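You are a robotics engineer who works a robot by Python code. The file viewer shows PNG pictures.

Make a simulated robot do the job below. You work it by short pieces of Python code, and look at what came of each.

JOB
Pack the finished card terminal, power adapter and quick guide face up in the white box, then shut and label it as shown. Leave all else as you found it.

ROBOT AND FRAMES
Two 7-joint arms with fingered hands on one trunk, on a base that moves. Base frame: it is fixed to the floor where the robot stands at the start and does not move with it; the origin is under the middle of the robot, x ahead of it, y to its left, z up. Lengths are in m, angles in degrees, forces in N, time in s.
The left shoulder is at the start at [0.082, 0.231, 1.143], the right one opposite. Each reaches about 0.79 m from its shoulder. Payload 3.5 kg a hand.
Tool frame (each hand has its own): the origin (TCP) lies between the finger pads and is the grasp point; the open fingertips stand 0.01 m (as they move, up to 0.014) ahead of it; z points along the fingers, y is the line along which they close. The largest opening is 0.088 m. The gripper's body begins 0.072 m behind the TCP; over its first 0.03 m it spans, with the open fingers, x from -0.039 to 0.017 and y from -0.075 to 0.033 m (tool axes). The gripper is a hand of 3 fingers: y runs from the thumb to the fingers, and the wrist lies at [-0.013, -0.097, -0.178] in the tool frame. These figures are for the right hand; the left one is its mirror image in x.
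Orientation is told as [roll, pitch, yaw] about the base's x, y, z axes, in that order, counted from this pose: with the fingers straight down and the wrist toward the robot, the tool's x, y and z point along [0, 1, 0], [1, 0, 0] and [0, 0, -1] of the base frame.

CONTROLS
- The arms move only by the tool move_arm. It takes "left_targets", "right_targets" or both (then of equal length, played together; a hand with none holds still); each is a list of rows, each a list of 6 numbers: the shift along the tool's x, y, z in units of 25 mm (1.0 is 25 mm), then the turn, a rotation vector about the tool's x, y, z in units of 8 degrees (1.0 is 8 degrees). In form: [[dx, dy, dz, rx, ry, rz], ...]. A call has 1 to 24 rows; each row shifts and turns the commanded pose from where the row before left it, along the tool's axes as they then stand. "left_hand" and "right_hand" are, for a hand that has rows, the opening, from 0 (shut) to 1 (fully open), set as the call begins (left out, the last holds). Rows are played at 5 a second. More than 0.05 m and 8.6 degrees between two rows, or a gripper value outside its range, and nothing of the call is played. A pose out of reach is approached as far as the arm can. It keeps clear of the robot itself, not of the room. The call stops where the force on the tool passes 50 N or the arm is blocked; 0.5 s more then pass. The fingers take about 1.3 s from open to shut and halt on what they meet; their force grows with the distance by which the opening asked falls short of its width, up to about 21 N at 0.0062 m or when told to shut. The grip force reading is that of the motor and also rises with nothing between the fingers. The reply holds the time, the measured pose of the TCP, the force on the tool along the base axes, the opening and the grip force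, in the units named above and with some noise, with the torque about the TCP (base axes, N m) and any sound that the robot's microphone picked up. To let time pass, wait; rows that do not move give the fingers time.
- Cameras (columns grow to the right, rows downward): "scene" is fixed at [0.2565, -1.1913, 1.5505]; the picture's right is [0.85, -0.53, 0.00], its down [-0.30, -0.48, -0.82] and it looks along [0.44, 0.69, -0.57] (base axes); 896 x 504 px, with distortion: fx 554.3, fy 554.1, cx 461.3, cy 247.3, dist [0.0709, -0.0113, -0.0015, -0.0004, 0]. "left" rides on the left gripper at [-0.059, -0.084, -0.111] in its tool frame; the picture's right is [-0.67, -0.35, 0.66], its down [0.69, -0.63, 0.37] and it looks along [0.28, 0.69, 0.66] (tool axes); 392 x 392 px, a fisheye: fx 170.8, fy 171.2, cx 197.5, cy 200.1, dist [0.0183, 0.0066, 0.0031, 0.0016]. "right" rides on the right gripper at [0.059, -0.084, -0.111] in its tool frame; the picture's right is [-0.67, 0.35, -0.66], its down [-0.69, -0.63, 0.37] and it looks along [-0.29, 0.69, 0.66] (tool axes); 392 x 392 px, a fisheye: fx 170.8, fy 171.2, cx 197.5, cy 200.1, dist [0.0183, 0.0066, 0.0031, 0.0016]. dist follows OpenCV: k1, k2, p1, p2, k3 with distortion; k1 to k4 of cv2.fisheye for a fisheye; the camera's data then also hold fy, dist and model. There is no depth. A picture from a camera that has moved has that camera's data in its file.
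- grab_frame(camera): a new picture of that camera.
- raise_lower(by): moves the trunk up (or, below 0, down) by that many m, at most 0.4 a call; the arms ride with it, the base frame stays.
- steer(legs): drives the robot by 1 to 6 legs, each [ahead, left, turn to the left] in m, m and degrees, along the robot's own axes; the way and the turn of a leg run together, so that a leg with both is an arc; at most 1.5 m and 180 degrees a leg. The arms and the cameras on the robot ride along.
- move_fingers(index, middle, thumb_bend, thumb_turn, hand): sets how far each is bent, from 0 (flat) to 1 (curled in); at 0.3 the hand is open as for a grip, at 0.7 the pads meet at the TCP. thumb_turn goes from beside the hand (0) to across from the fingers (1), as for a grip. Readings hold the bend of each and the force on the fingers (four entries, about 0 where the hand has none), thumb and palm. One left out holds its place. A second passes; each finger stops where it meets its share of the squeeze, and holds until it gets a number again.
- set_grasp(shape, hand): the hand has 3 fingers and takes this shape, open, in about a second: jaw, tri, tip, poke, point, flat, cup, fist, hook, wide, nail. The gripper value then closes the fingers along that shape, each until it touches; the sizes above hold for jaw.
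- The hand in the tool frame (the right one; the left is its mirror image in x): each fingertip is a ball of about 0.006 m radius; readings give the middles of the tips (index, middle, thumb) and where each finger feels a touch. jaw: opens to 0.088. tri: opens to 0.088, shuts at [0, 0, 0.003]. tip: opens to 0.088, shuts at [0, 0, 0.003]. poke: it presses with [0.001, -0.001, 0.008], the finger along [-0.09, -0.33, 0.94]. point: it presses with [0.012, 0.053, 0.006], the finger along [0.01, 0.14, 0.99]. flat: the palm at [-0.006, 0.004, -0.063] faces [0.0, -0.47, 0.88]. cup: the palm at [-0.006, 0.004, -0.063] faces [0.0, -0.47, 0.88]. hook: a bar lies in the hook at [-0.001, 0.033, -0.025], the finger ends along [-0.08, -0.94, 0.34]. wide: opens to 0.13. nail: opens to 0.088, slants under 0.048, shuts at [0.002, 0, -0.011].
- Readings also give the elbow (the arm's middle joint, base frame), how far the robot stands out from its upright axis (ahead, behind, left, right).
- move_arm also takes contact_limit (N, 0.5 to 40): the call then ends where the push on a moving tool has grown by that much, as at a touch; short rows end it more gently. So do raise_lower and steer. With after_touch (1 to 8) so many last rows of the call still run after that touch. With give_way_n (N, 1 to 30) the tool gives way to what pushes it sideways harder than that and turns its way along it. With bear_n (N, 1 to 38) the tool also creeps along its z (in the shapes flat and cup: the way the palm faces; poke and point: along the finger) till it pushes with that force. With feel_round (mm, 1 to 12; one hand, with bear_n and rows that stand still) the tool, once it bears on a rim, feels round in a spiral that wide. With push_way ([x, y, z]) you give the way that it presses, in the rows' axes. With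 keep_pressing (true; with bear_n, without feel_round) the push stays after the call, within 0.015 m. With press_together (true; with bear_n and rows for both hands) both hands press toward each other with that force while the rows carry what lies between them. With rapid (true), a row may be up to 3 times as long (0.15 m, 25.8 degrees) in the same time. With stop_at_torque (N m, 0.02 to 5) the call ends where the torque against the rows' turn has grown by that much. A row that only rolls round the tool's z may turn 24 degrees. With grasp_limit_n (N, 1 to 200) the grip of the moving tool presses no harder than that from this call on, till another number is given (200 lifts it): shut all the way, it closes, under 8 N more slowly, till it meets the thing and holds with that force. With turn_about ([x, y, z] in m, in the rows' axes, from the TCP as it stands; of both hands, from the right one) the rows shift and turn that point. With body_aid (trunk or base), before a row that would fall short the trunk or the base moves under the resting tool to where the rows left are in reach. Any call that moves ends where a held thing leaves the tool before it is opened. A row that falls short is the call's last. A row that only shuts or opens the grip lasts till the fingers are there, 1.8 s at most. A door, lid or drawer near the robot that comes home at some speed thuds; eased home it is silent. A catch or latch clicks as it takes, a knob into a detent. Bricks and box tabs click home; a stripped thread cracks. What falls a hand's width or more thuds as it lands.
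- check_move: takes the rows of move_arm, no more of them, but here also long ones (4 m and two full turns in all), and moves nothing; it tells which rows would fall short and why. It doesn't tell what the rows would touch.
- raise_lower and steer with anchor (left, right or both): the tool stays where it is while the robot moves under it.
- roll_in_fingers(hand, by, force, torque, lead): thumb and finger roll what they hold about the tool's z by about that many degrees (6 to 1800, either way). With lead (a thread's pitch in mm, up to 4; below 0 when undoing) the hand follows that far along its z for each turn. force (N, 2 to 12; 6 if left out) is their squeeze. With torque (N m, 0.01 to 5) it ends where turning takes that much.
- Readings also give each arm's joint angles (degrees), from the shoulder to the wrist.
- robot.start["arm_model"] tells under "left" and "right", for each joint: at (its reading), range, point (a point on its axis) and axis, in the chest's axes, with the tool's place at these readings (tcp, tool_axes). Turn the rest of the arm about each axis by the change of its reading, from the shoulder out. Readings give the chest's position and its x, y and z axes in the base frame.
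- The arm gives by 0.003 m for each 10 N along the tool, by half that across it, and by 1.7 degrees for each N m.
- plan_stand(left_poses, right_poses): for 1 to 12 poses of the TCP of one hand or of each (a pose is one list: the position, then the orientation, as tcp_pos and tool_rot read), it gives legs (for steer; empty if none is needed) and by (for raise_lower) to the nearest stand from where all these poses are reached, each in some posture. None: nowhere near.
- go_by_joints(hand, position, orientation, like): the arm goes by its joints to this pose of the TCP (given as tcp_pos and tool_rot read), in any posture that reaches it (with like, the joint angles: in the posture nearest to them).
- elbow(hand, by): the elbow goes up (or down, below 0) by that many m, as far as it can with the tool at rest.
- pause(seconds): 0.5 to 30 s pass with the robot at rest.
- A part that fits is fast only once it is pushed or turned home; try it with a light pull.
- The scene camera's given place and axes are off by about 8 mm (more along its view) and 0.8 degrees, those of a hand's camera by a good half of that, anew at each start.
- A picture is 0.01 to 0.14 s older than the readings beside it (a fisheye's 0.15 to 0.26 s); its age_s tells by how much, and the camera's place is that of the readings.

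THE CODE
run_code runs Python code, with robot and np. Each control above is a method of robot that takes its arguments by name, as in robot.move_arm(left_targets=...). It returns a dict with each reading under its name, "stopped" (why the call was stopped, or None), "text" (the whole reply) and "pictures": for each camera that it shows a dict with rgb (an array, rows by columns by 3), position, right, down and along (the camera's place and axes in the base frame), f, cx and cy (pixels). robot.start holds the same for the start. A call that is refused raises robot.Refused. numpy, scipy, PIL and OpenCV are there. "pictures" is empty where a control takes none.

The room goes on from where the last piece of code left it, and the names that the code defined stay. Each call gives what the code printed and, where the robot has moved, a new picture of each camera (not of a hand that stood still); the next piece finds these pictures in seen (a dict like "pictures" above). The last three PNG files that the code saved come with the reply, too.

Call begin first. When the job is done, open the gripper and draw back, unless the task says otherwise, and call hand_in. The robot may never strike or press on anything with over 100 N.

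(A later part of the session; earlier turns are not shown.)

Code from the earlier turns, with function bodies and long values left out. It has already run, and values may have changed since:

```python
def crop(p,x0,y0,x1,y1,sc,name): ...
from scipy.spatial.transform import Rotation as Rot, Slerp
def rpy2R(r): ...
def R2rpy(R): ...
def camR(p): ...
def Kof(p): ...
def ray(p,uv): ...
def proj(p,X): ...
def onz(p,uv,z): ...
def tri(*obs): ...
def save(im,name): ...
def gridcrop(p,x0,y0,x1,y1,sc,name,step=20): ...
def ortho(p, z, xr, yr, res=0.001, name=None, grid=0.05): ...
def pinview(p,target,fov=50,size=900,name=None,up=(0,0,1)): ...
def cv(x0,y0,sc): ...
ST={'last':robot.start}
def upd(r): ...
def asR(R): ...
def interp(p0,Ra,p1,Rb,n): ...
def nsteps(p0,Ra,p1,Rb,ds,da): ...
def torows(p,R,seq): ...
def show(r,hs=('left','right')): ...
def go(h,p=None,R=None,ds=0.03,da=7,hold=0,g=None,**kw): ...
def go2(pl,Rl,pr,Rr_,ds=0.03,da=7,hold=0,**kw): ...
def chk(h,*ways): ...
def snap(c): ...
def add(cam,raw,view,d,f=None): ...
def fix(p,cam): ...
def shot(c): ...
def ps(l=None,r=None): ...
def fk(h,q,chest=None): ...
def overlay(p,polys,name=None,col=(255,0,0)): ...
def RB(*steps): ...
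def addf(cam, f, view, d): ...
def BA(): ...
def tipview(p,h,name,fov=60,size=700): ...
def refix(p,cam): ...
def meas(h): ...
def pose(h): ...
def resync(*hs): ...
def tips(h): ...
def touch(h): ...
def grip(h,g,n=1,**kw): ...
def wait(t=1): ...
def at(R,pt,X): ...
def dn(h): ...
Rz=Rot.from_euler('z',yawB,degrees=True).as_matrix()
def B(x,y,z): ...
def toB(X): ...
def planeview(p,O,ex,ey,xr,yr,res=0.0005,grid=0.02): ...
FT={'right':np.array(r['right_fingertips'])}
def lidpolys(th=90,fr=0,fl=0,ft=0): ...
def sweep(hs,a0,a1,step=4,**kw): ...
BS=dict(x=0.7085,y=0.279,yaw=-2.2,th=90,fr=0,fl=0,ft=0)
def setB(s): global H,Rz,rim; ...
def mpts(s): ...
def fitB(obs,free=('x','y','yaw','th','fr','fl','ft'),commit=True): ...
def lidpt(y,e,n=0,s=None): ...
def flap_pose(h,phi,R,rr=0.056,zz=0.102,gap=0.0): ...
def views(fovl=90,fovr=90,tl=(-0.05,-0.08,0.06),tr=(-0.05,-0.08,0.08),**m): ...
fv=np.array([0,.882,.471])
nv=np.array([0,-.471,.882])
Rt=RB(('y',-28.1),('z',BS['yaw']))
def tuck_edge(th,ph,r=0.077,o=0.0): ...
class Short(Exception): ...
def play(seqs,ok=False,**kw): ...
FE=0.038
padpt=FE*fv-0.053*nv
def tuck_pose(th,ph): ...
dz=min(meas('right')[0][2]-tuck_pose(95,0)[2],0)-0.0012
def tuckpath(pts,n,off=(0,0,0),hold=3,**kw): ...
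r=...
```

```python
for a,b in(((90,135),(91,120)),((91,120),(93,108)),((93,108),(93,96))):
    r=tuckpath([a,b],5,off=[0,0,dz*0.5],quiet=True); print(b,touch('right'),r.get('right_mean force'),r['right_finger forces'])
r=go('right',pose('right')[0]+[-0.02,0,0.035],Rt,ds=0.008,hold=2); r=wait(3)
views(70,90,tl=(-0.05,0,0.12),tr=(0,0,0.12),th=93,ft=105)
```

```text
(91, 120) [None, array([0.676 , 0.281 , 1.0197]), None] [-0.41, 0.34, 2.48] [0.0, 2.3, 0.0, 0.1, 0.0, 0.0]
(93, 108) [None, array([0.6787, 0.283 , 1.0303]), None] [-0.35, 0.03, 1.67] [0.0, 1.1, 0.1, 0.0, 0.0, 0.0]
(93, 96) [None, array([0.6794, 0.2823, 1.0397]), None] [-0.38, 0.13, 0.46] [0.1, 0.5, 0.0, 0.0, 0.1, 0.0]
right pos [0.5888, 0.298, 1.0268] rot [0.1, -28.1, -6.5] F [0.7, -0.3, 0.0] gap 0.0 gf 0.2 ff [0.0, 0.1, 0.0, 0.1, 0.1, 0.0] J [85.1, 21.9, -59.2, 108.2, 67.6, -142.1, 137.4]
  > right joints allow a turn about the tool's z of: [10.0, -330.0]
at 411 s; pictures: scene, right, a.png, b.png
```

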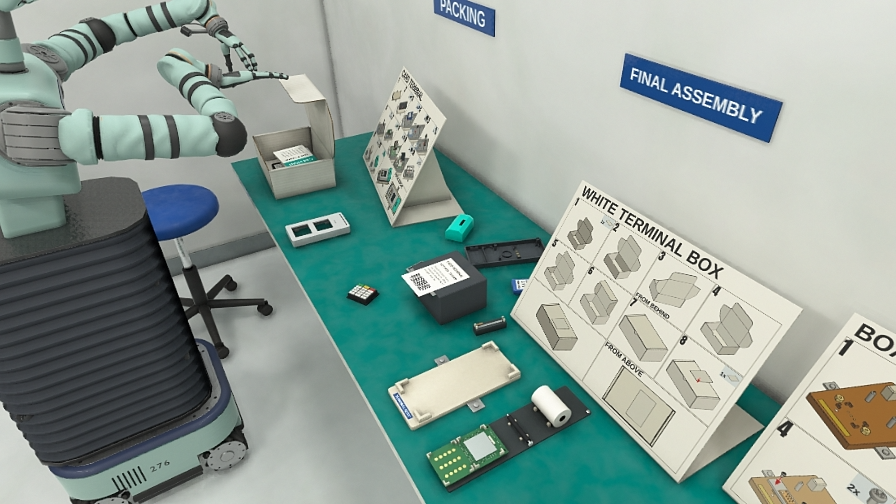

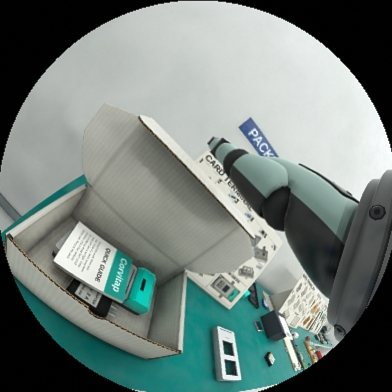

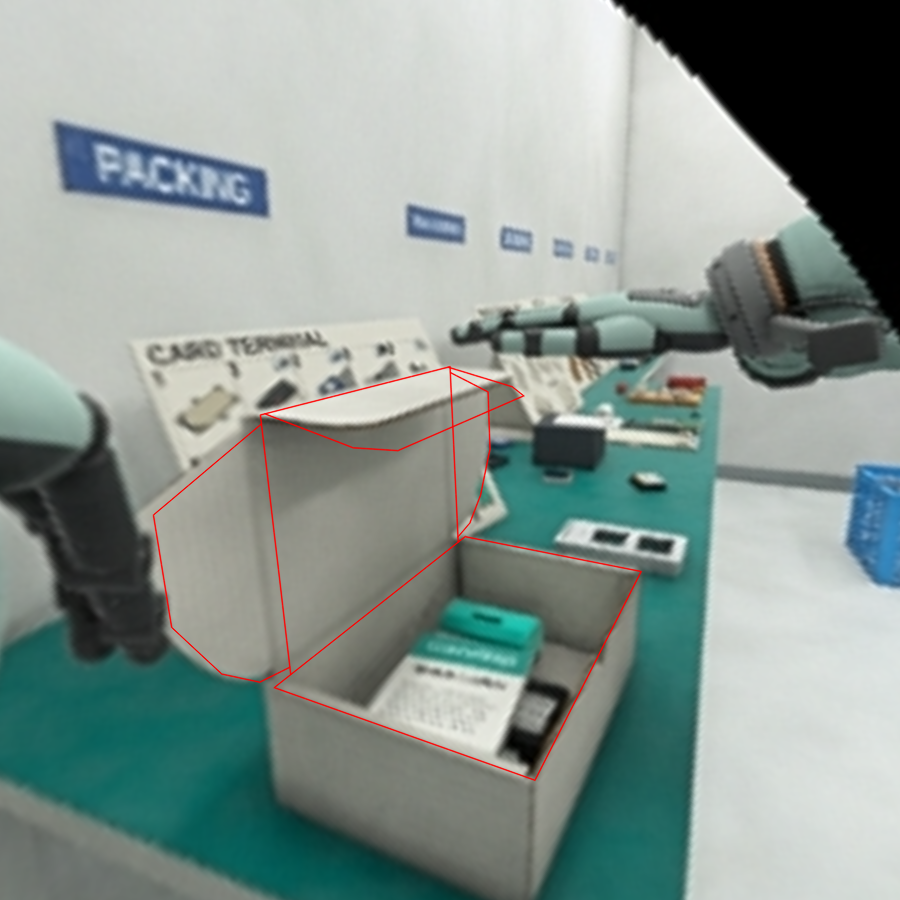

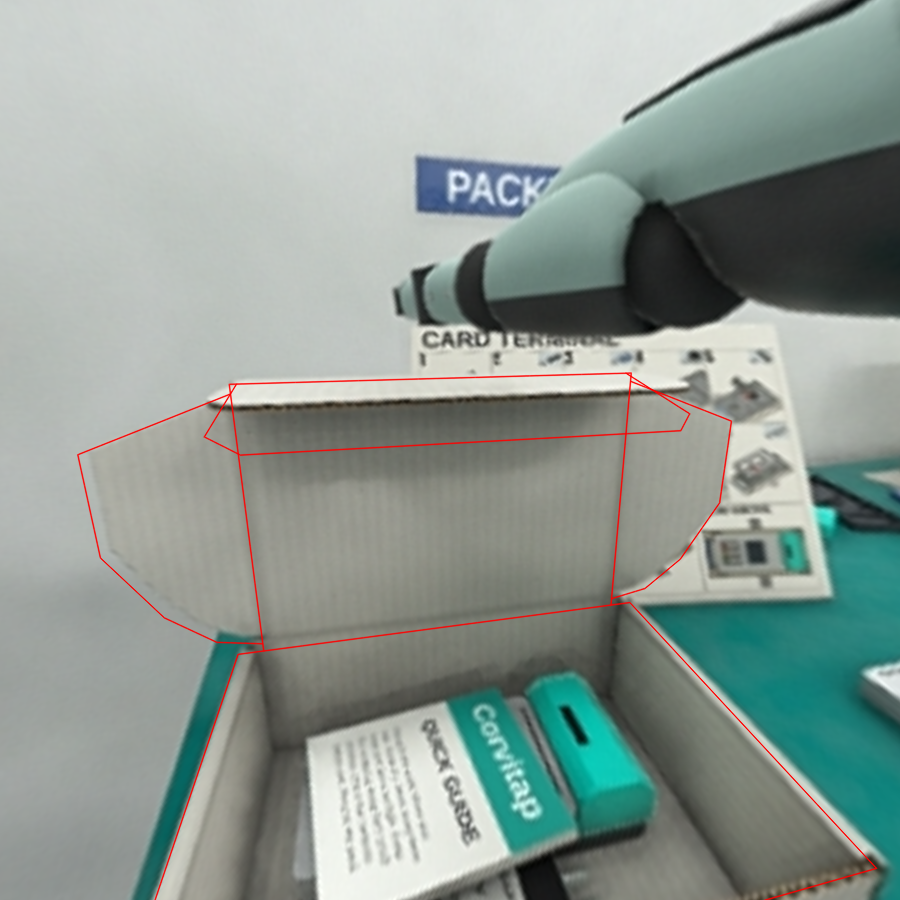

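```python
BS.update(th=95.5,ft=93,fr=0,fl=0)
r=go('right',[0.56,0.10,1.04],RB(('y',-20),('z',10)),quiet=True)
upd(robot.set_grasp(shape='flat',hand='left')); r=wait(1); FT['left']=np.array(r['left_fingertips']); FT['right']=np.array(r['right_fingertips']); print(FT)
SG={'right':-1,'left':1}
def Rpad(h,down=20,inw=0):
    s=SG[h]; f=np.array([1.,0,0]); n=np.array([0,-s,0.])
    M=np.c_[np.cross(f,n),f,n]@np.c_[[1,0,0],fv/np.linalg.norm(fv),nv/np.linalg.norm(nv)].T
    return Rz@Rot.from_euler('z',-s*inw,degrees=True).as_matrix()@Rot.from_euler('y',down,degrees=True).as_matrix()@M
RP={h:Rpad(h) for h in SG}
ZC=0.094; FE2=0.040
def side_pt(h,th,ph,r,o,e=ZC):
    s=SG[h]; a=np.radians(ph); sB=dict(BS,th=th)
    return lidpt(s*(0.1145+r*np.cos(a)+o*np.sin(a)),e,r*np.sin(a)-o*np.cos(a),sB)
def side_pose(h,th,ph,sq=0.0):
    R=RP[h]; push=Rz[:,1]*(-SG[h])*sq
    pp=FE2*fv-0.053*nv
    if ph<=90: return side_pt(h,th,ph,0.075,0.0015)-R@pp+push
    tip=FT[h][1]; d=R@(tip-pp); ex=d@Rz[:,0]; ez=d[2]
    return side_pt(h,th,ph,0.075-ex,0.0015+0.0045,ZC+ez)-R@tip+push
for h in SG:
    print(h,R2rpy(RP[h]),[side_pose(h,*a).round(3) for a in((95.5,0),(95,45),(95,90),(95,91),(95,120))])
    chk(h,(side_pose(h,95.5,0,-0.04)-0.06*Rz[:,0],RP[h]),*[(side_pose(h,*a),RP[h]) for a in((95.5,0),(95,45),(95,90),(95,120))])
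```

```text
{'right': array([[ 0.0096,  0.0821, -0.02  ],
       [-0.0093,  0.0883, -0.0165],
       [ 0.0348,  0.0464, -0.0399]]), 'left': array([[-0.0091,  0.0774, -0.0158],
       [ 0.0093,  0.0889, -0.016 ],
       [-0.0345,  0.0467, -0.0401]])}
right [ 80.2712  17.5596 -35.9921] [array([0.672, 0.155, 0.989]), array([0.621, 0.182, 0.994]), array([0.604, 0.237, 0.996]), array([0.602, 0.236, 0.994]), array([0.608, 0.261, 0.993])]
every row is in reach
right fingertips at the last pose, as now bent (base frame): [[0.665, 0.197, 0.98], [0.667, 0.198, 0.959], [0.636, 0.2, 1.016]]
left [-80.2712  17.5596  23.2257] [array([0.702, 0.426, 0.989]), array([0.646, 0.412, 0.994]), array([0.618, 0.362, 0.996]), array([0.616, 0.363, 0.994]), array([0.617, 0.338, 0.993])]
every row is in reach
left fingertips at the last pose, as now bent (base frame): [[0.683, 0.381, 0.982], [0.688, 0.387, 0.961], [0.657, 0.391, 1.018]]
at 414 s; pictures: scene, right, left
```

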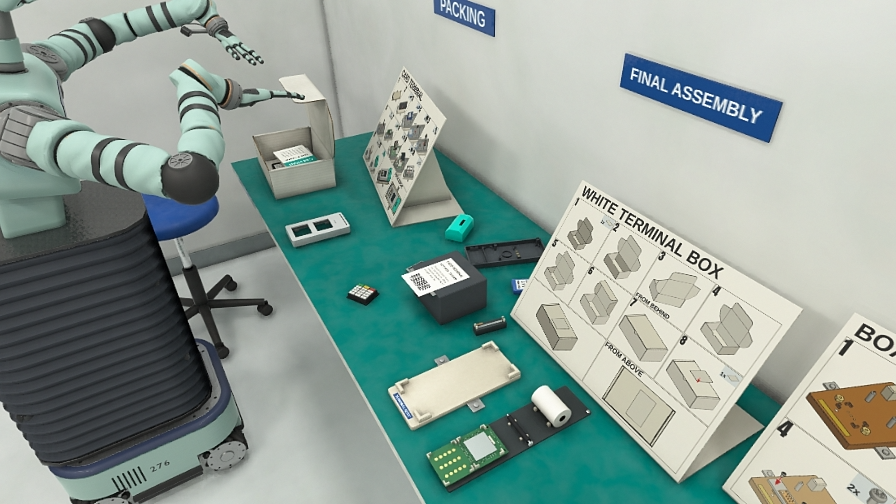

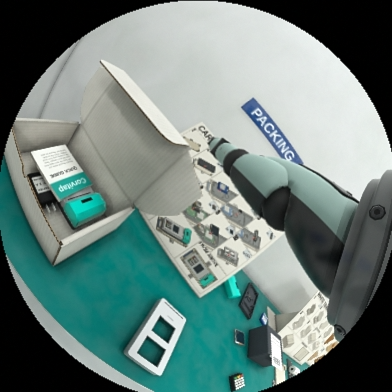

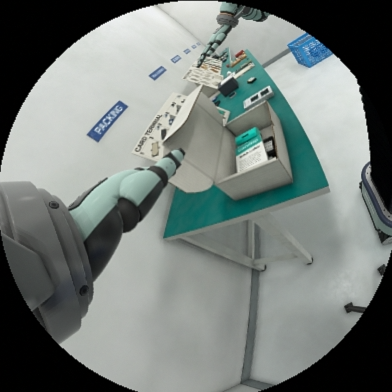

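```python
r=go2(side_pose('left',95.5,0,-0.05)-0.07*Rz[:,0],RP['left'],side_pose('right',95.5,0,-0.05)-0.07*Rz[:,0],RP['right'],quiet=True)
r=go2(side_pose('left',95.5,0,-0.012),RP['left'],side_pose('right',95.5,0,-0.012),RP['right'],ds=0.012,hold=3)
print(toB(tips('left')),toB(tips('right')))
views(90,90,tl=(-0.02,0.05,0.07),tr=(-0.02,-0.05,0.07))
```

```text
left pos [0.7042, 0.4383, 0.9902] rot [-80.2, 17.7, 23.5] F [0.0, 0.2, -0.5] gap 0.0001 gf 0.1 ff [0.0, 0.1, 0.0, 0.0, 0.1, 0.0] J [90.0, 72.9, -97.5, 98.9, 144.9, 15.2, 45.3]
right pos [0.6723, 0.1436, 0.9864] rot [80.1, 17.5, -35.9] F [-0.2, 0.6, 0.3] gap 0.0 gf 0.1 ff [0.0, 0.0, 0.0, 0.0, 0.1, 0.0] J [39.0, 35.1, -20.2, 111.4, 36.2, -62.0, 142.4]
  > left joints allow a turn about the tool's z of: [120.0, -100.0]
  > right joints allow a turn about the tool's z of: [40.0, -340.0]
[[0.0343 0.2051 0.0961]
 [0.0364 0.2048 0.075 ]
 [0.0059 0.2061 0.1329]] [[ 0.037  -0.2041  0.092 ]
 [ 0.0372 -0.2039  0.0718]
 [ 0.0072 -0.2048  0.1297]]
at 421 s; pictures: scene, right, left, a.png, b.png
```

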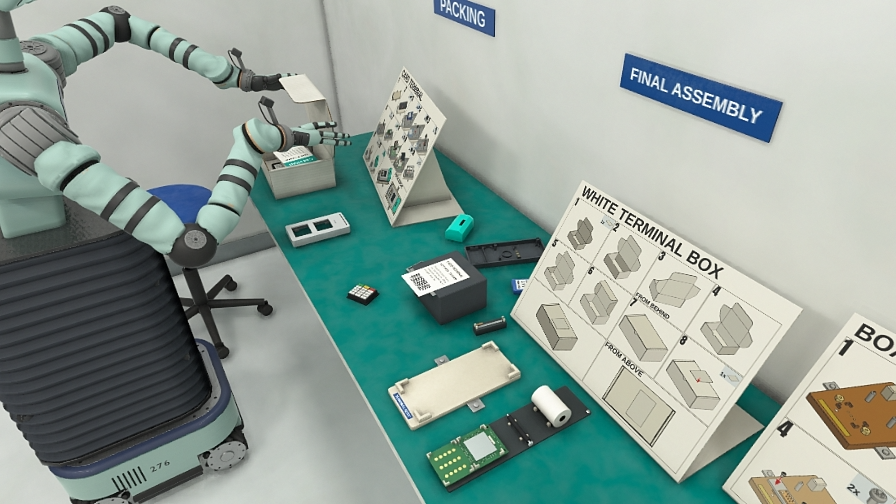

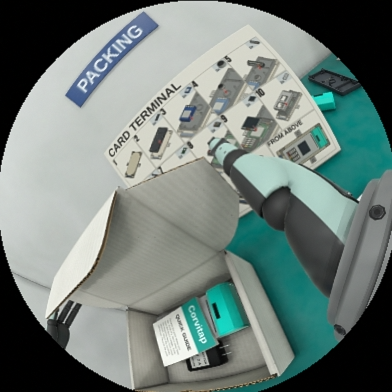

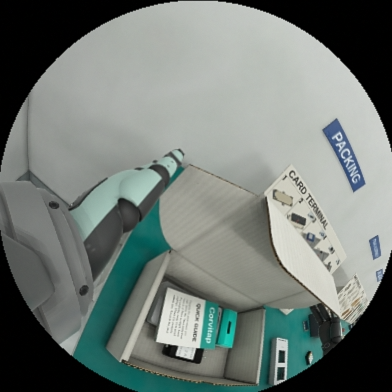

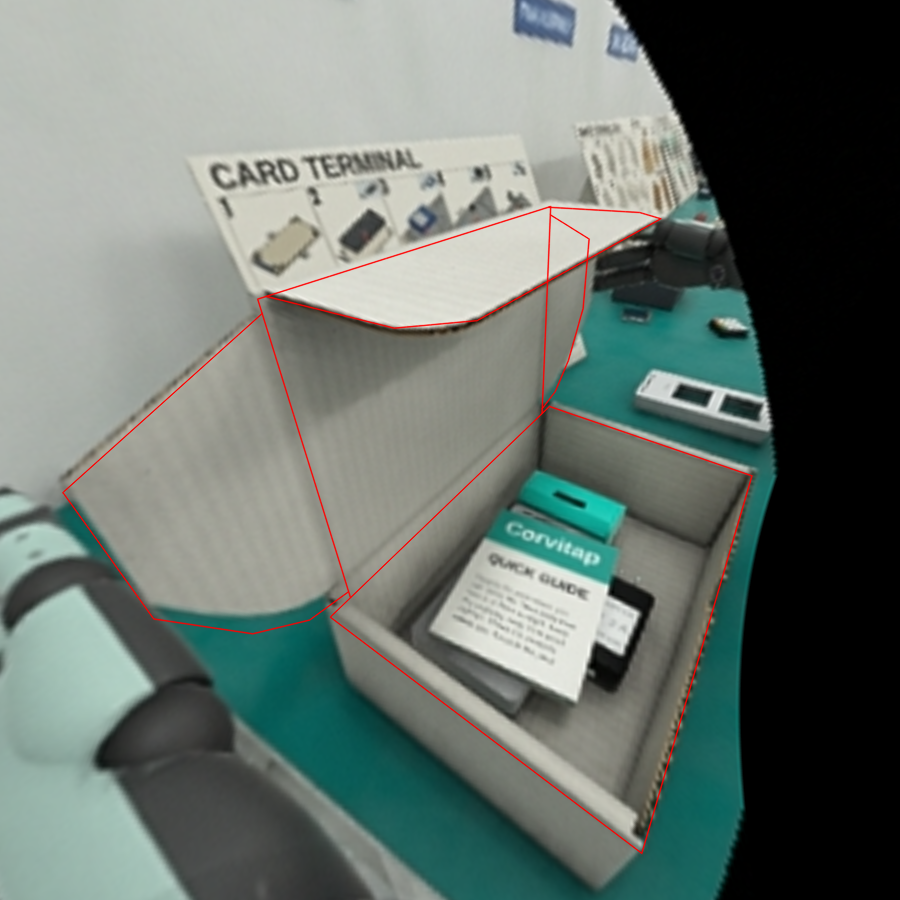

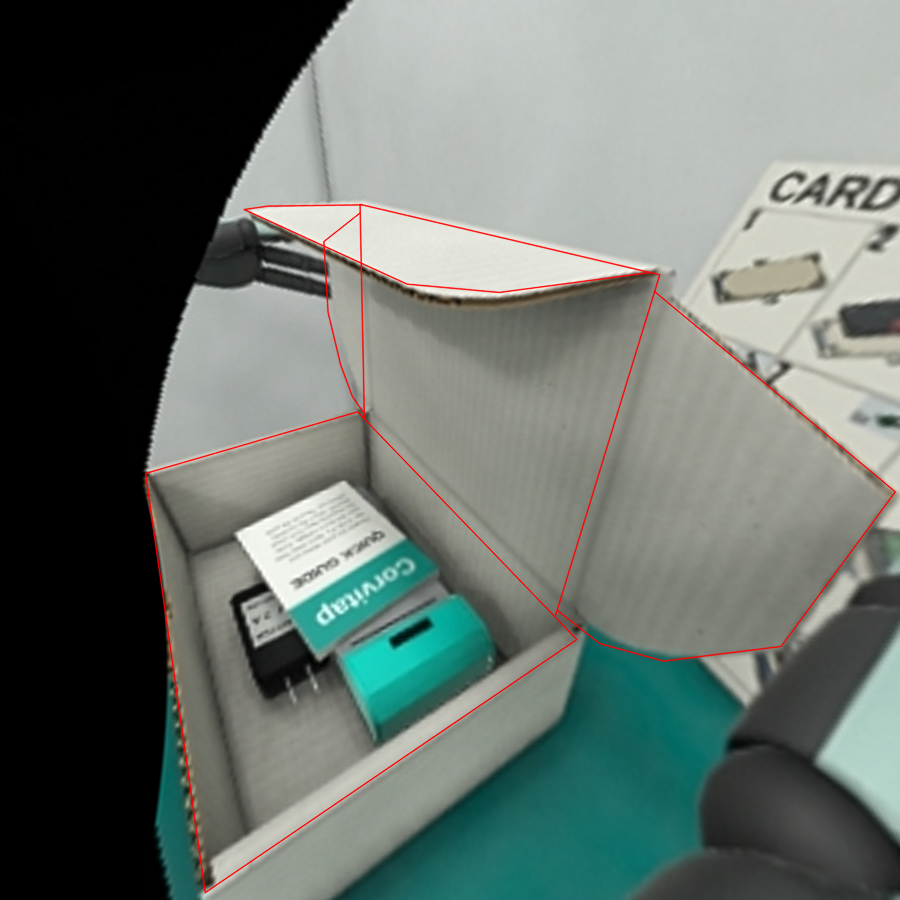

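```python
SQ={'left':-0.005,'right':-0.005}
def ff(h): return sum(ST['last'][h+'_finger forces'])
def both(th,ph,ex=0.0,**kw): return go2(side_pose('left',th,ph,SQ['left']+ex),RP['left'],side_pose('right',th,ph,SQ['right']+ex),RP['right'],**kw)
done={h:False for h in SG}
for i in range(14):
    r=both(95.5,0,ds=0.004,hold=2,quiet=True); print(SQ,round(ff('left'),1),round(ff('right'),1))
    for h in SG:
        done[h]=ff(h)>0.9
        if not done[h]: SQ[h]+=0.001
    if all(done.values()): break
r=both(95.5,0,0.0025,ds=0.002,hold=3); print(touch('left'),touch('right'))
def sidepath(pts,n,ex=(0,0),hold=3,**kw):
    pts=np.array(pts,float); A=[]
    for a,b in zip(pts[:-1],pts[1:]): A+=[a+(b-a)*i/n for i in range(1,n+1)]
    E=np.linspace(ex[0],ex[1],len(A))
    sq={h:[(side_pose(h,*a,SQ[h]+e),RP[h]) for a,e in zip(A,E)] for h in SG}
    for h in sq: sq[h]+=[sq[h][-1]]*hold
    r=play(sq,quiet=True,**kw)
    print(pts[-1],'L',r.get('left_mean force'),r['left_finger forces'],[None if t is None else toB(t).round(3) for t in touch('left')]); print('      R',r.get('right_mean force'),r['right_finger forces'],[None if t is None else toB(t).round(3) for t in touch('right')])
    return r
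r=sidepath([(95.5,0),(89,7)],8,ex=(0.0025,0.003))
views(90,90,tl=(-0.02,0.05,0.07),tr=(-0.02,-0.05,0.07),th=89,fr=7,fl=7)
```

```text
{'left': -0.005, 'right': -0.005} 0.1 0.4
{'left': -0.004, 'right': -0.004} 0.3 0.0
{'left': -0.003, 'right': -0.003} 0.2 0.1
{'left': -0.002, 'right': -0.002} 0.2 1.7
{'left': -0.001, 'right': -0.002} 0.3 1.1
{'left': 0.0, 'right': -0.002} 0.1 0.6
{'left': 0.001, 'right': -0.001} 0.1 1.3
{'left': 0.002, 'right': -0.001} 0.4 1.3
{'left': 0.003, 'right': -0.001} 0.6 1.1
{'left': 0.004, 'right': -0.001} 4.1 2.4
left pos [0.7029, 0.4224, 0.9881] rot [-80.5, 17.6, 23.5] F [1.1, 4.2, 0.8] gap 0.0808 gf 0.1 ff [2.3, 2.7, 0.0, 0.0, 0.1, 0.0] J [92.1, 70.9, -99.9, 99.7, 146.3, 18.6, 43.6]
right pos [0.6732, 0.1567, 0.9891] rot [80.3, 17.5, -36.0] F [-1.7, -2.8, 4.3] gap 0.0 gf 0.1 ff [0.3, 0.1, 0.1, 0.0, 4.4, 0.1] J [40.1, 32.9, -20.8, 111.2, 34.8, -63.6, 143.2]
  > left joints allow a turn about the tool's z of: [130.0, -100.0]
  > right joints allow a turn about the tool's z of: [50.0, -340.0]
[array([0.7504, 0.4757, 0.9825]), array([0.7501, 0.4762, 0.9636]), None] [None, None, array([0.6999, 0.098 , 1.0116])]
[89.  7.] L [0.67, 6.26, 0.91] [6.3, 0.8, 0.1, 0.0, 1.8, 0.0] [array([-0.006,  0.19 ,  0.101]), array([-0.005,  0.19 ,  0.08 ]), array([-0.01 ,  0.189,  0.129])]
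      R [-0.26, -1.63, 2.97] [0.3, 0.0, 0.0, 0.0, 3.2, 0.0] [array([-0.009, -0.191,  0.104]), None, array([-0.013, -0.19 ,  0.129])]
at 435 s; pictures: scene, right, left, a.png, b.png
```

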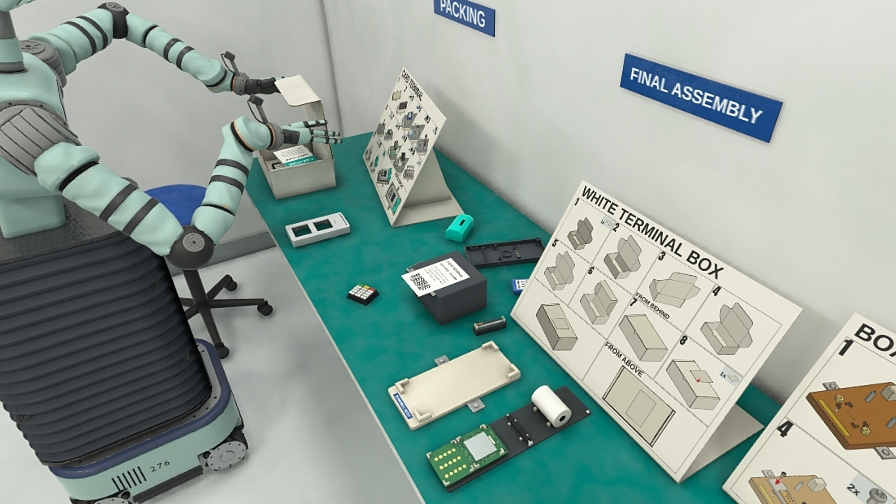

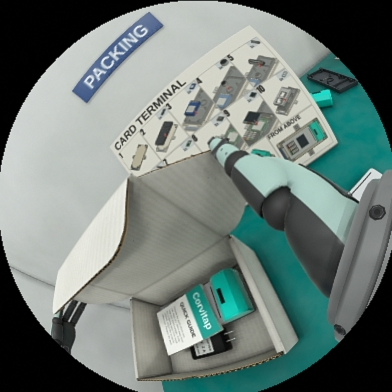

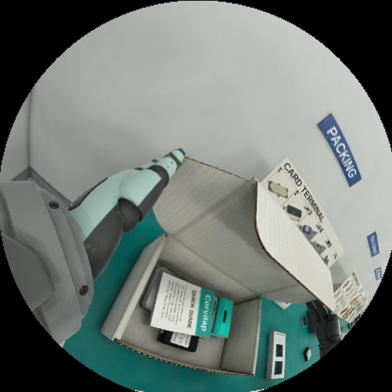

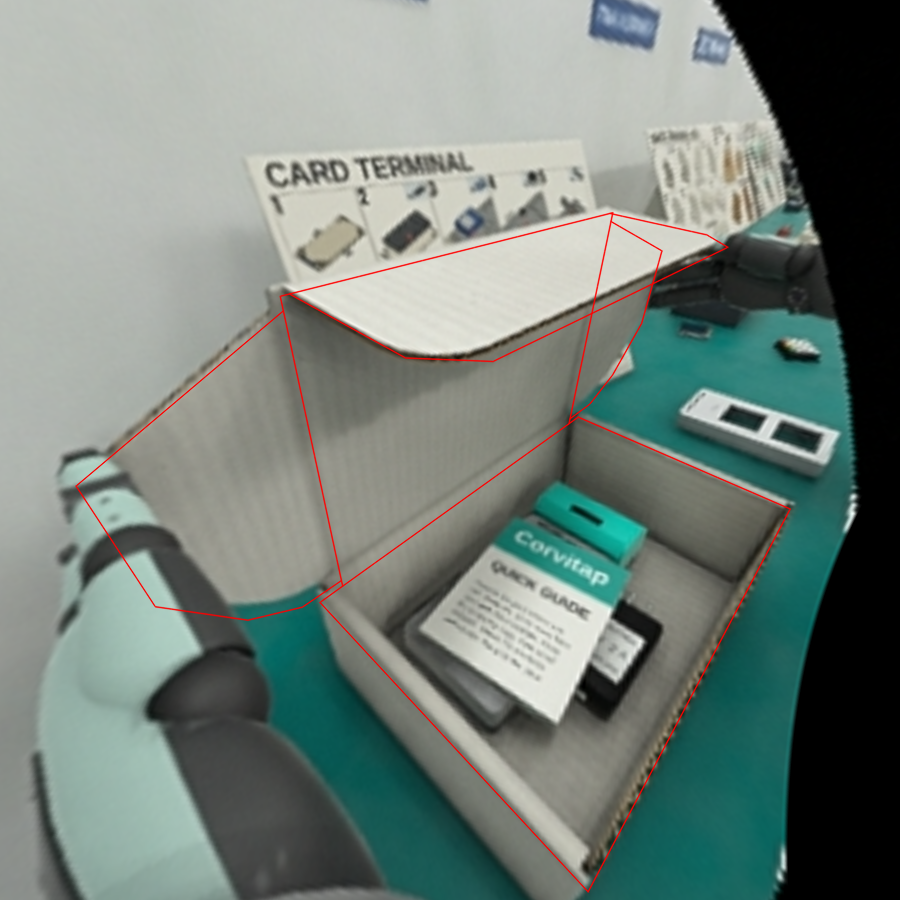

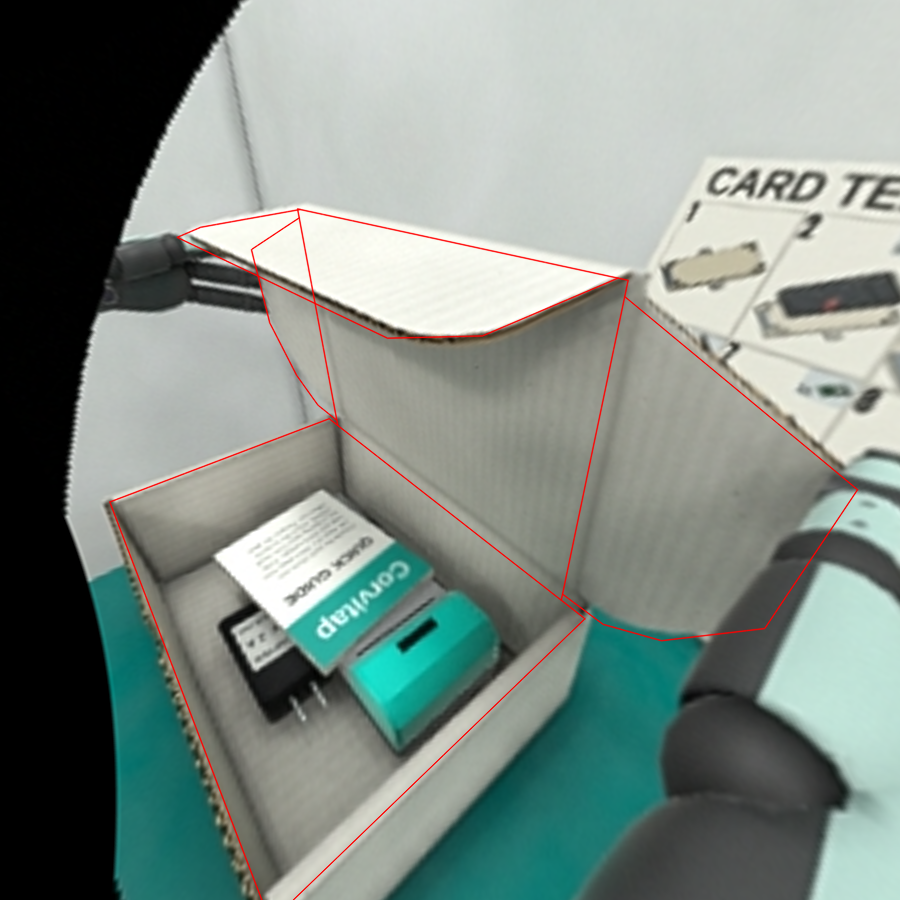

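```python
r=sidepath([(89,7),(89,20)],6,ex=(0.003,0.002),contact_limit=15)
if not r['bad']: r=sidepath([(89,20),(92,33)],7,ex=(0.002,0.001),contact_limit=15)
if not r['bad']: r=sidepath([(92,33),(94,46)],7,ex=(0.001,0.0),contact_limit=15)
views(90,90,tl=(-0.04,0.05,0.07),tr=(-0.04,-0.05,0.07),th=94,fr=46,fl=46)
```

```text
[89. 20.] L [0.83, 5.13, 0.06] [3.8, 1.1, 0.1, 0.1, 1.4, 0.0] [array([-0.022,  0.184,  0.101]), array([-0.021,  0.184,  0.08 ]), array([-0.027,  0.182,  0.126])]
      R [0.08, -1.83, 2.95] [0.6, 0.4, 0.0, 0.1, 2.6, 0.0] [array([-0.024, -0.19 ,  0.102]), array([-0.024, -0.19 ,  0.081]), array([-0.03 , -0.189,  0.126])]
[92. 33.] L [0.89, 1.32, -0.76] [1.3, 0.0, 0.0, 0.0, 0.1, 0.1] [array([-0.03 ,  0.174,  0.104]), None, None]
      R [0.03, -2.62, 0.12] [1.2, 0.9, 0.0, 0.0, 0.1, 0.0] [array([-0.034, -0.182,  0.104]), array([-0.033, -0.184,  0.086]), None]
[94. 46.] L [0.24, 1.9, -0.13] [2.2, 0.0, 0.1, 0.1, 0.1, 0.1] [array([-0.044,  0.161,  0.106]), None, None]
      R [0.23, -1.42, -0.04] [0.3, 1.7, 0.0, 0.0, 0.0, 0.1] [None, array([-0.04 , -0.173,  0.085]), None]
at 443 s; pictures: scene, right, left, a.png, b.png
```

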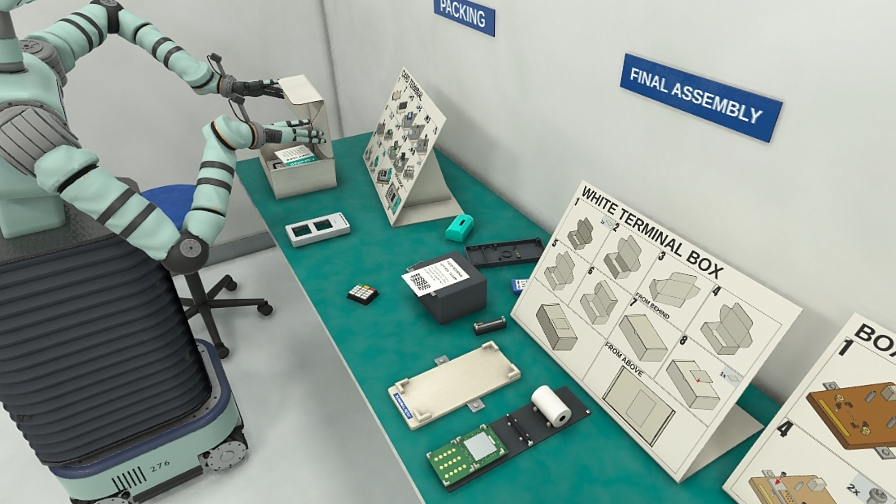

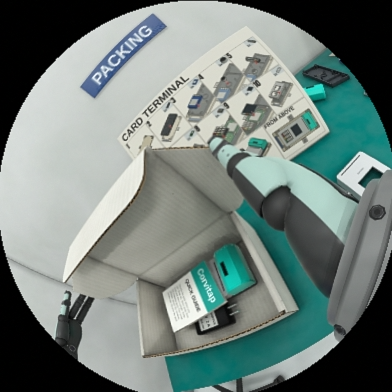

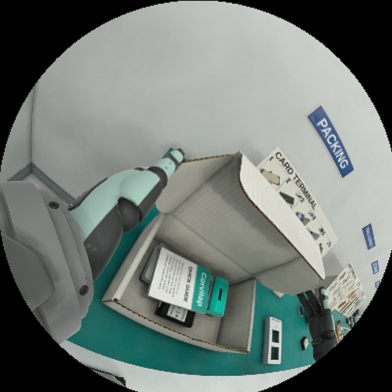

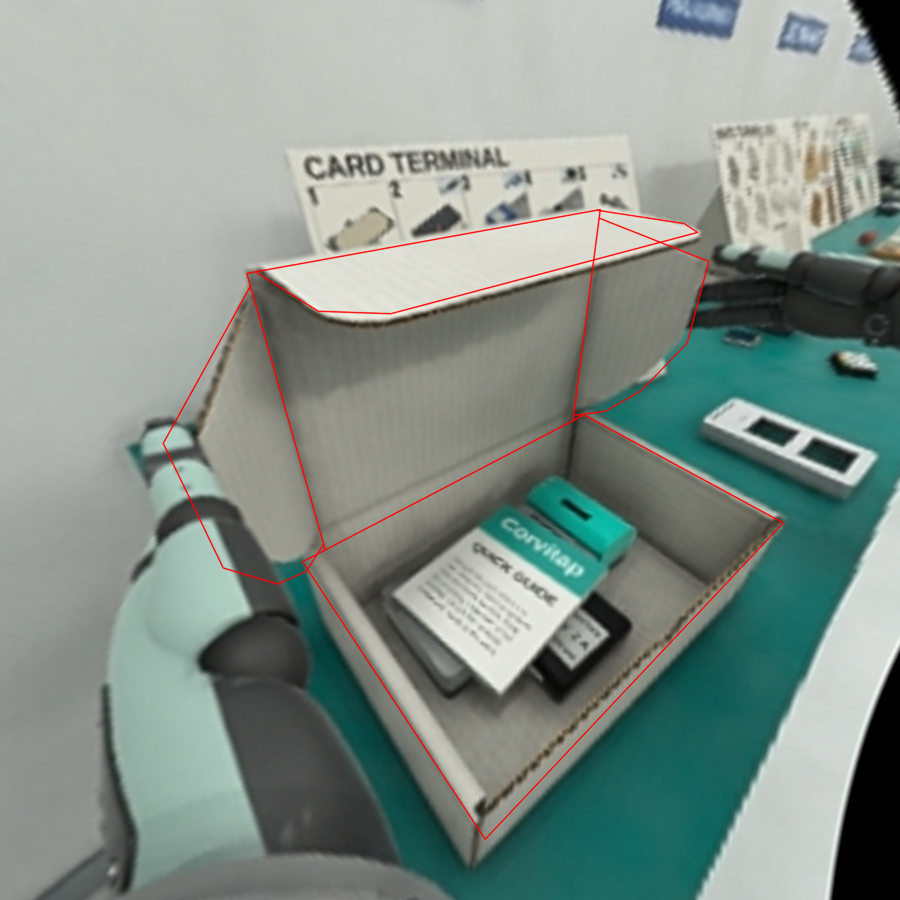

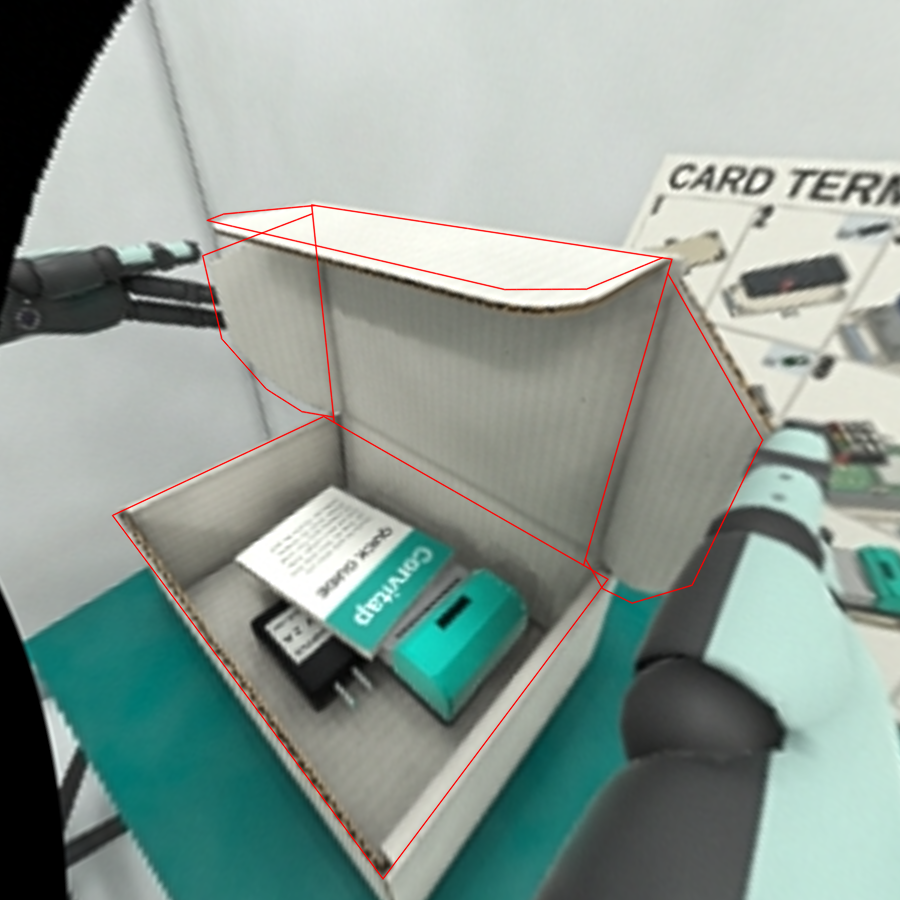

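```python
SQ={'left':0.001,'right':0.001}; BS['x']+=0.003; setB(BS)
for a,b in(((94,48),(94,68)),((94,68),(94,89)),((94,89),(94,104)),((94,104),(94,118))):
    r=sidepath([a,b],8,contact_limit=12)
    if r['bad']: break
views(90,90,tl=(-0.04,0.05,0.07),tr=(-0.04,-0.05,0.07),th=94,fr=118,fl=118)
```

```text
[94. 68.] L [-0.17, 1.97, -0.06] [1.6, 0.0, 0.0, 0.0, 0.1, 0.0] [array([-0.056,  0.143,  0.106]), None, None]
      R [0.55, -1.47, -0.32] [0.5, 0.6, 0.1, 0.1, 0.0, 0.1] [array([-0.059, -0.149,  0.107]), array([-0.059, -0.147,  0.088]), None]
[94. 89.] L [0.63, 1.47, -0.1] [1.1, 0.6, 0.0, 0.1, 0.1, 0.0] [array([-0.046,  0.115,  0.101]), array([-0.044,  0.115,  0.079]), None]
      R [0.15, -1.83, -0.35] [1.0, 0.8, 0.0, 0.0, 0.1, 0.0] [array([-0.045, -0.115,  0.101]), array([-0.043, -0.114,  0.081]), None]
[ 94. 104.] L [0.26, 1.42, -0.01] [0.5, 0.9, 0.1, 0.0, 0.0, 0.0] [array([-0.046,  0.102,  0.099]), array([-0.044,  0.102,  0.079]), None]
      R [-0.21, -1.49, 0.23] [0.7, 0.9, 0.0, 0.0, 0.1, 0.0] [array([-0.046, -0.103,  0.099]), array([-0.042, -0.104,  0.077]), None]
[ 94. 118.] L [-0.35, 1.31, 0.5] [0.2, 1.3, 0.1, 0.1, 0.0, 0.0] [None, array([-0.039,  0.091,  0.077]), None]
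      R [0.08, -1.75, 0.4] [0.1, 1.6, 0.1, 0.0, 0.0, 0.1] [None, array([-0.038, -0.093,  0.077]), None]
at 454 s; pictures: scene, right, left, a.png, b.png
```

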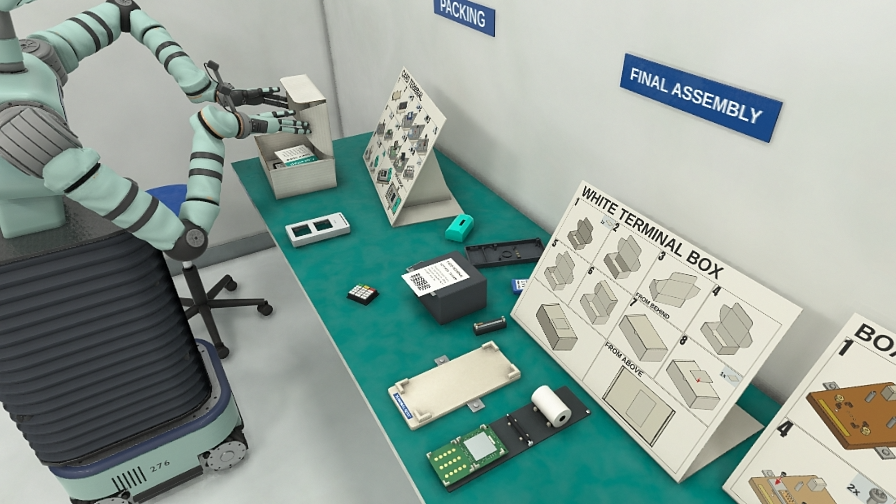

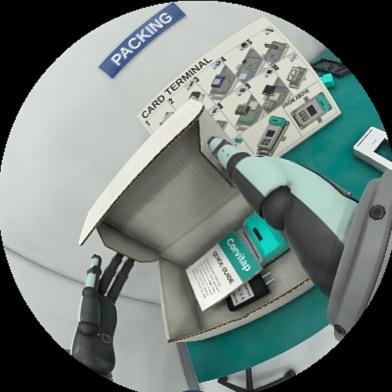

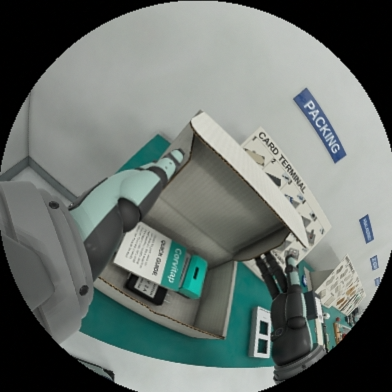

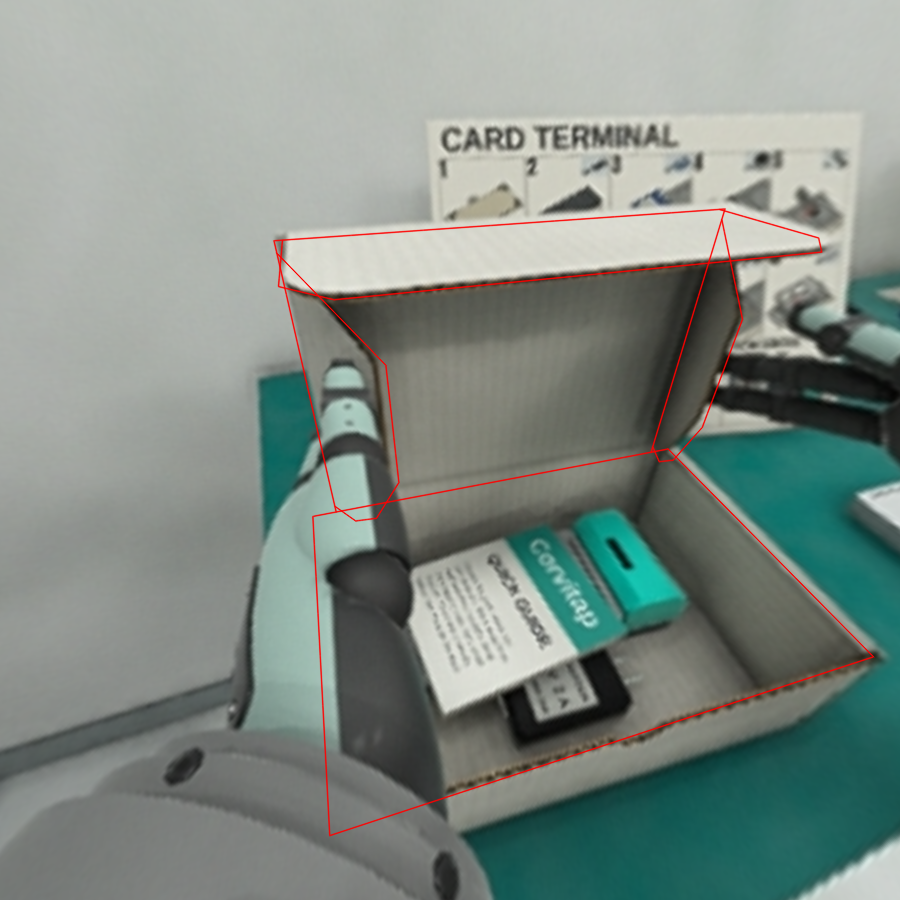

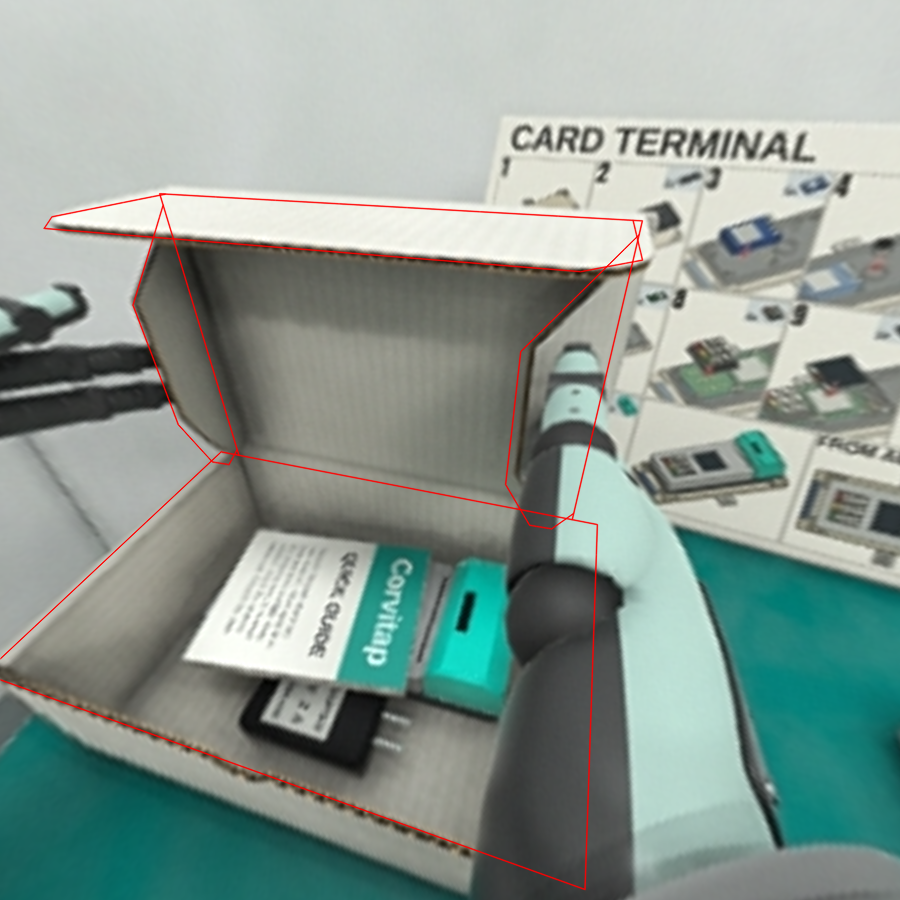

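```python
r=sidepath([(94,118),(94,91)],8); r=sidepath([(94,89),(94,60)],8)
r=both(94,60,-0.015,ds=0.008,hold=2,quiet=True); r=wait(2)
views(90,90,tl=(-0.04,0.05,0.07),tr=(-0.04,-0.05,0.07),th=94,fr=80,fl=80)
```

```text
[94. 91.] L [0.17, 0.62, -0.36] [0.5, 0.1, 0.1, 0.0, 0.1, 0.1] [array([-0.045,  0.111,  0.1  ]), None, None]
      R [-0.32, -0.66, 0.03] [0.2, 0.6, 0.0, 0.0, 0.0, 0.0] [None, array([-0.043, -0.113,  0.078]), None]
[94. 60.] L [0.42, -0.04, -0.22] [0.0, 0.0, 0.1, 0.0, 0.0, 0.0] []
      R [-0.2, -0.18, -0.15] [0.0, 0.1, 0.1, 0.1, 0.1, 0.1] []
at 462 s; pictures: scene, right, left, a.png, b.png
```

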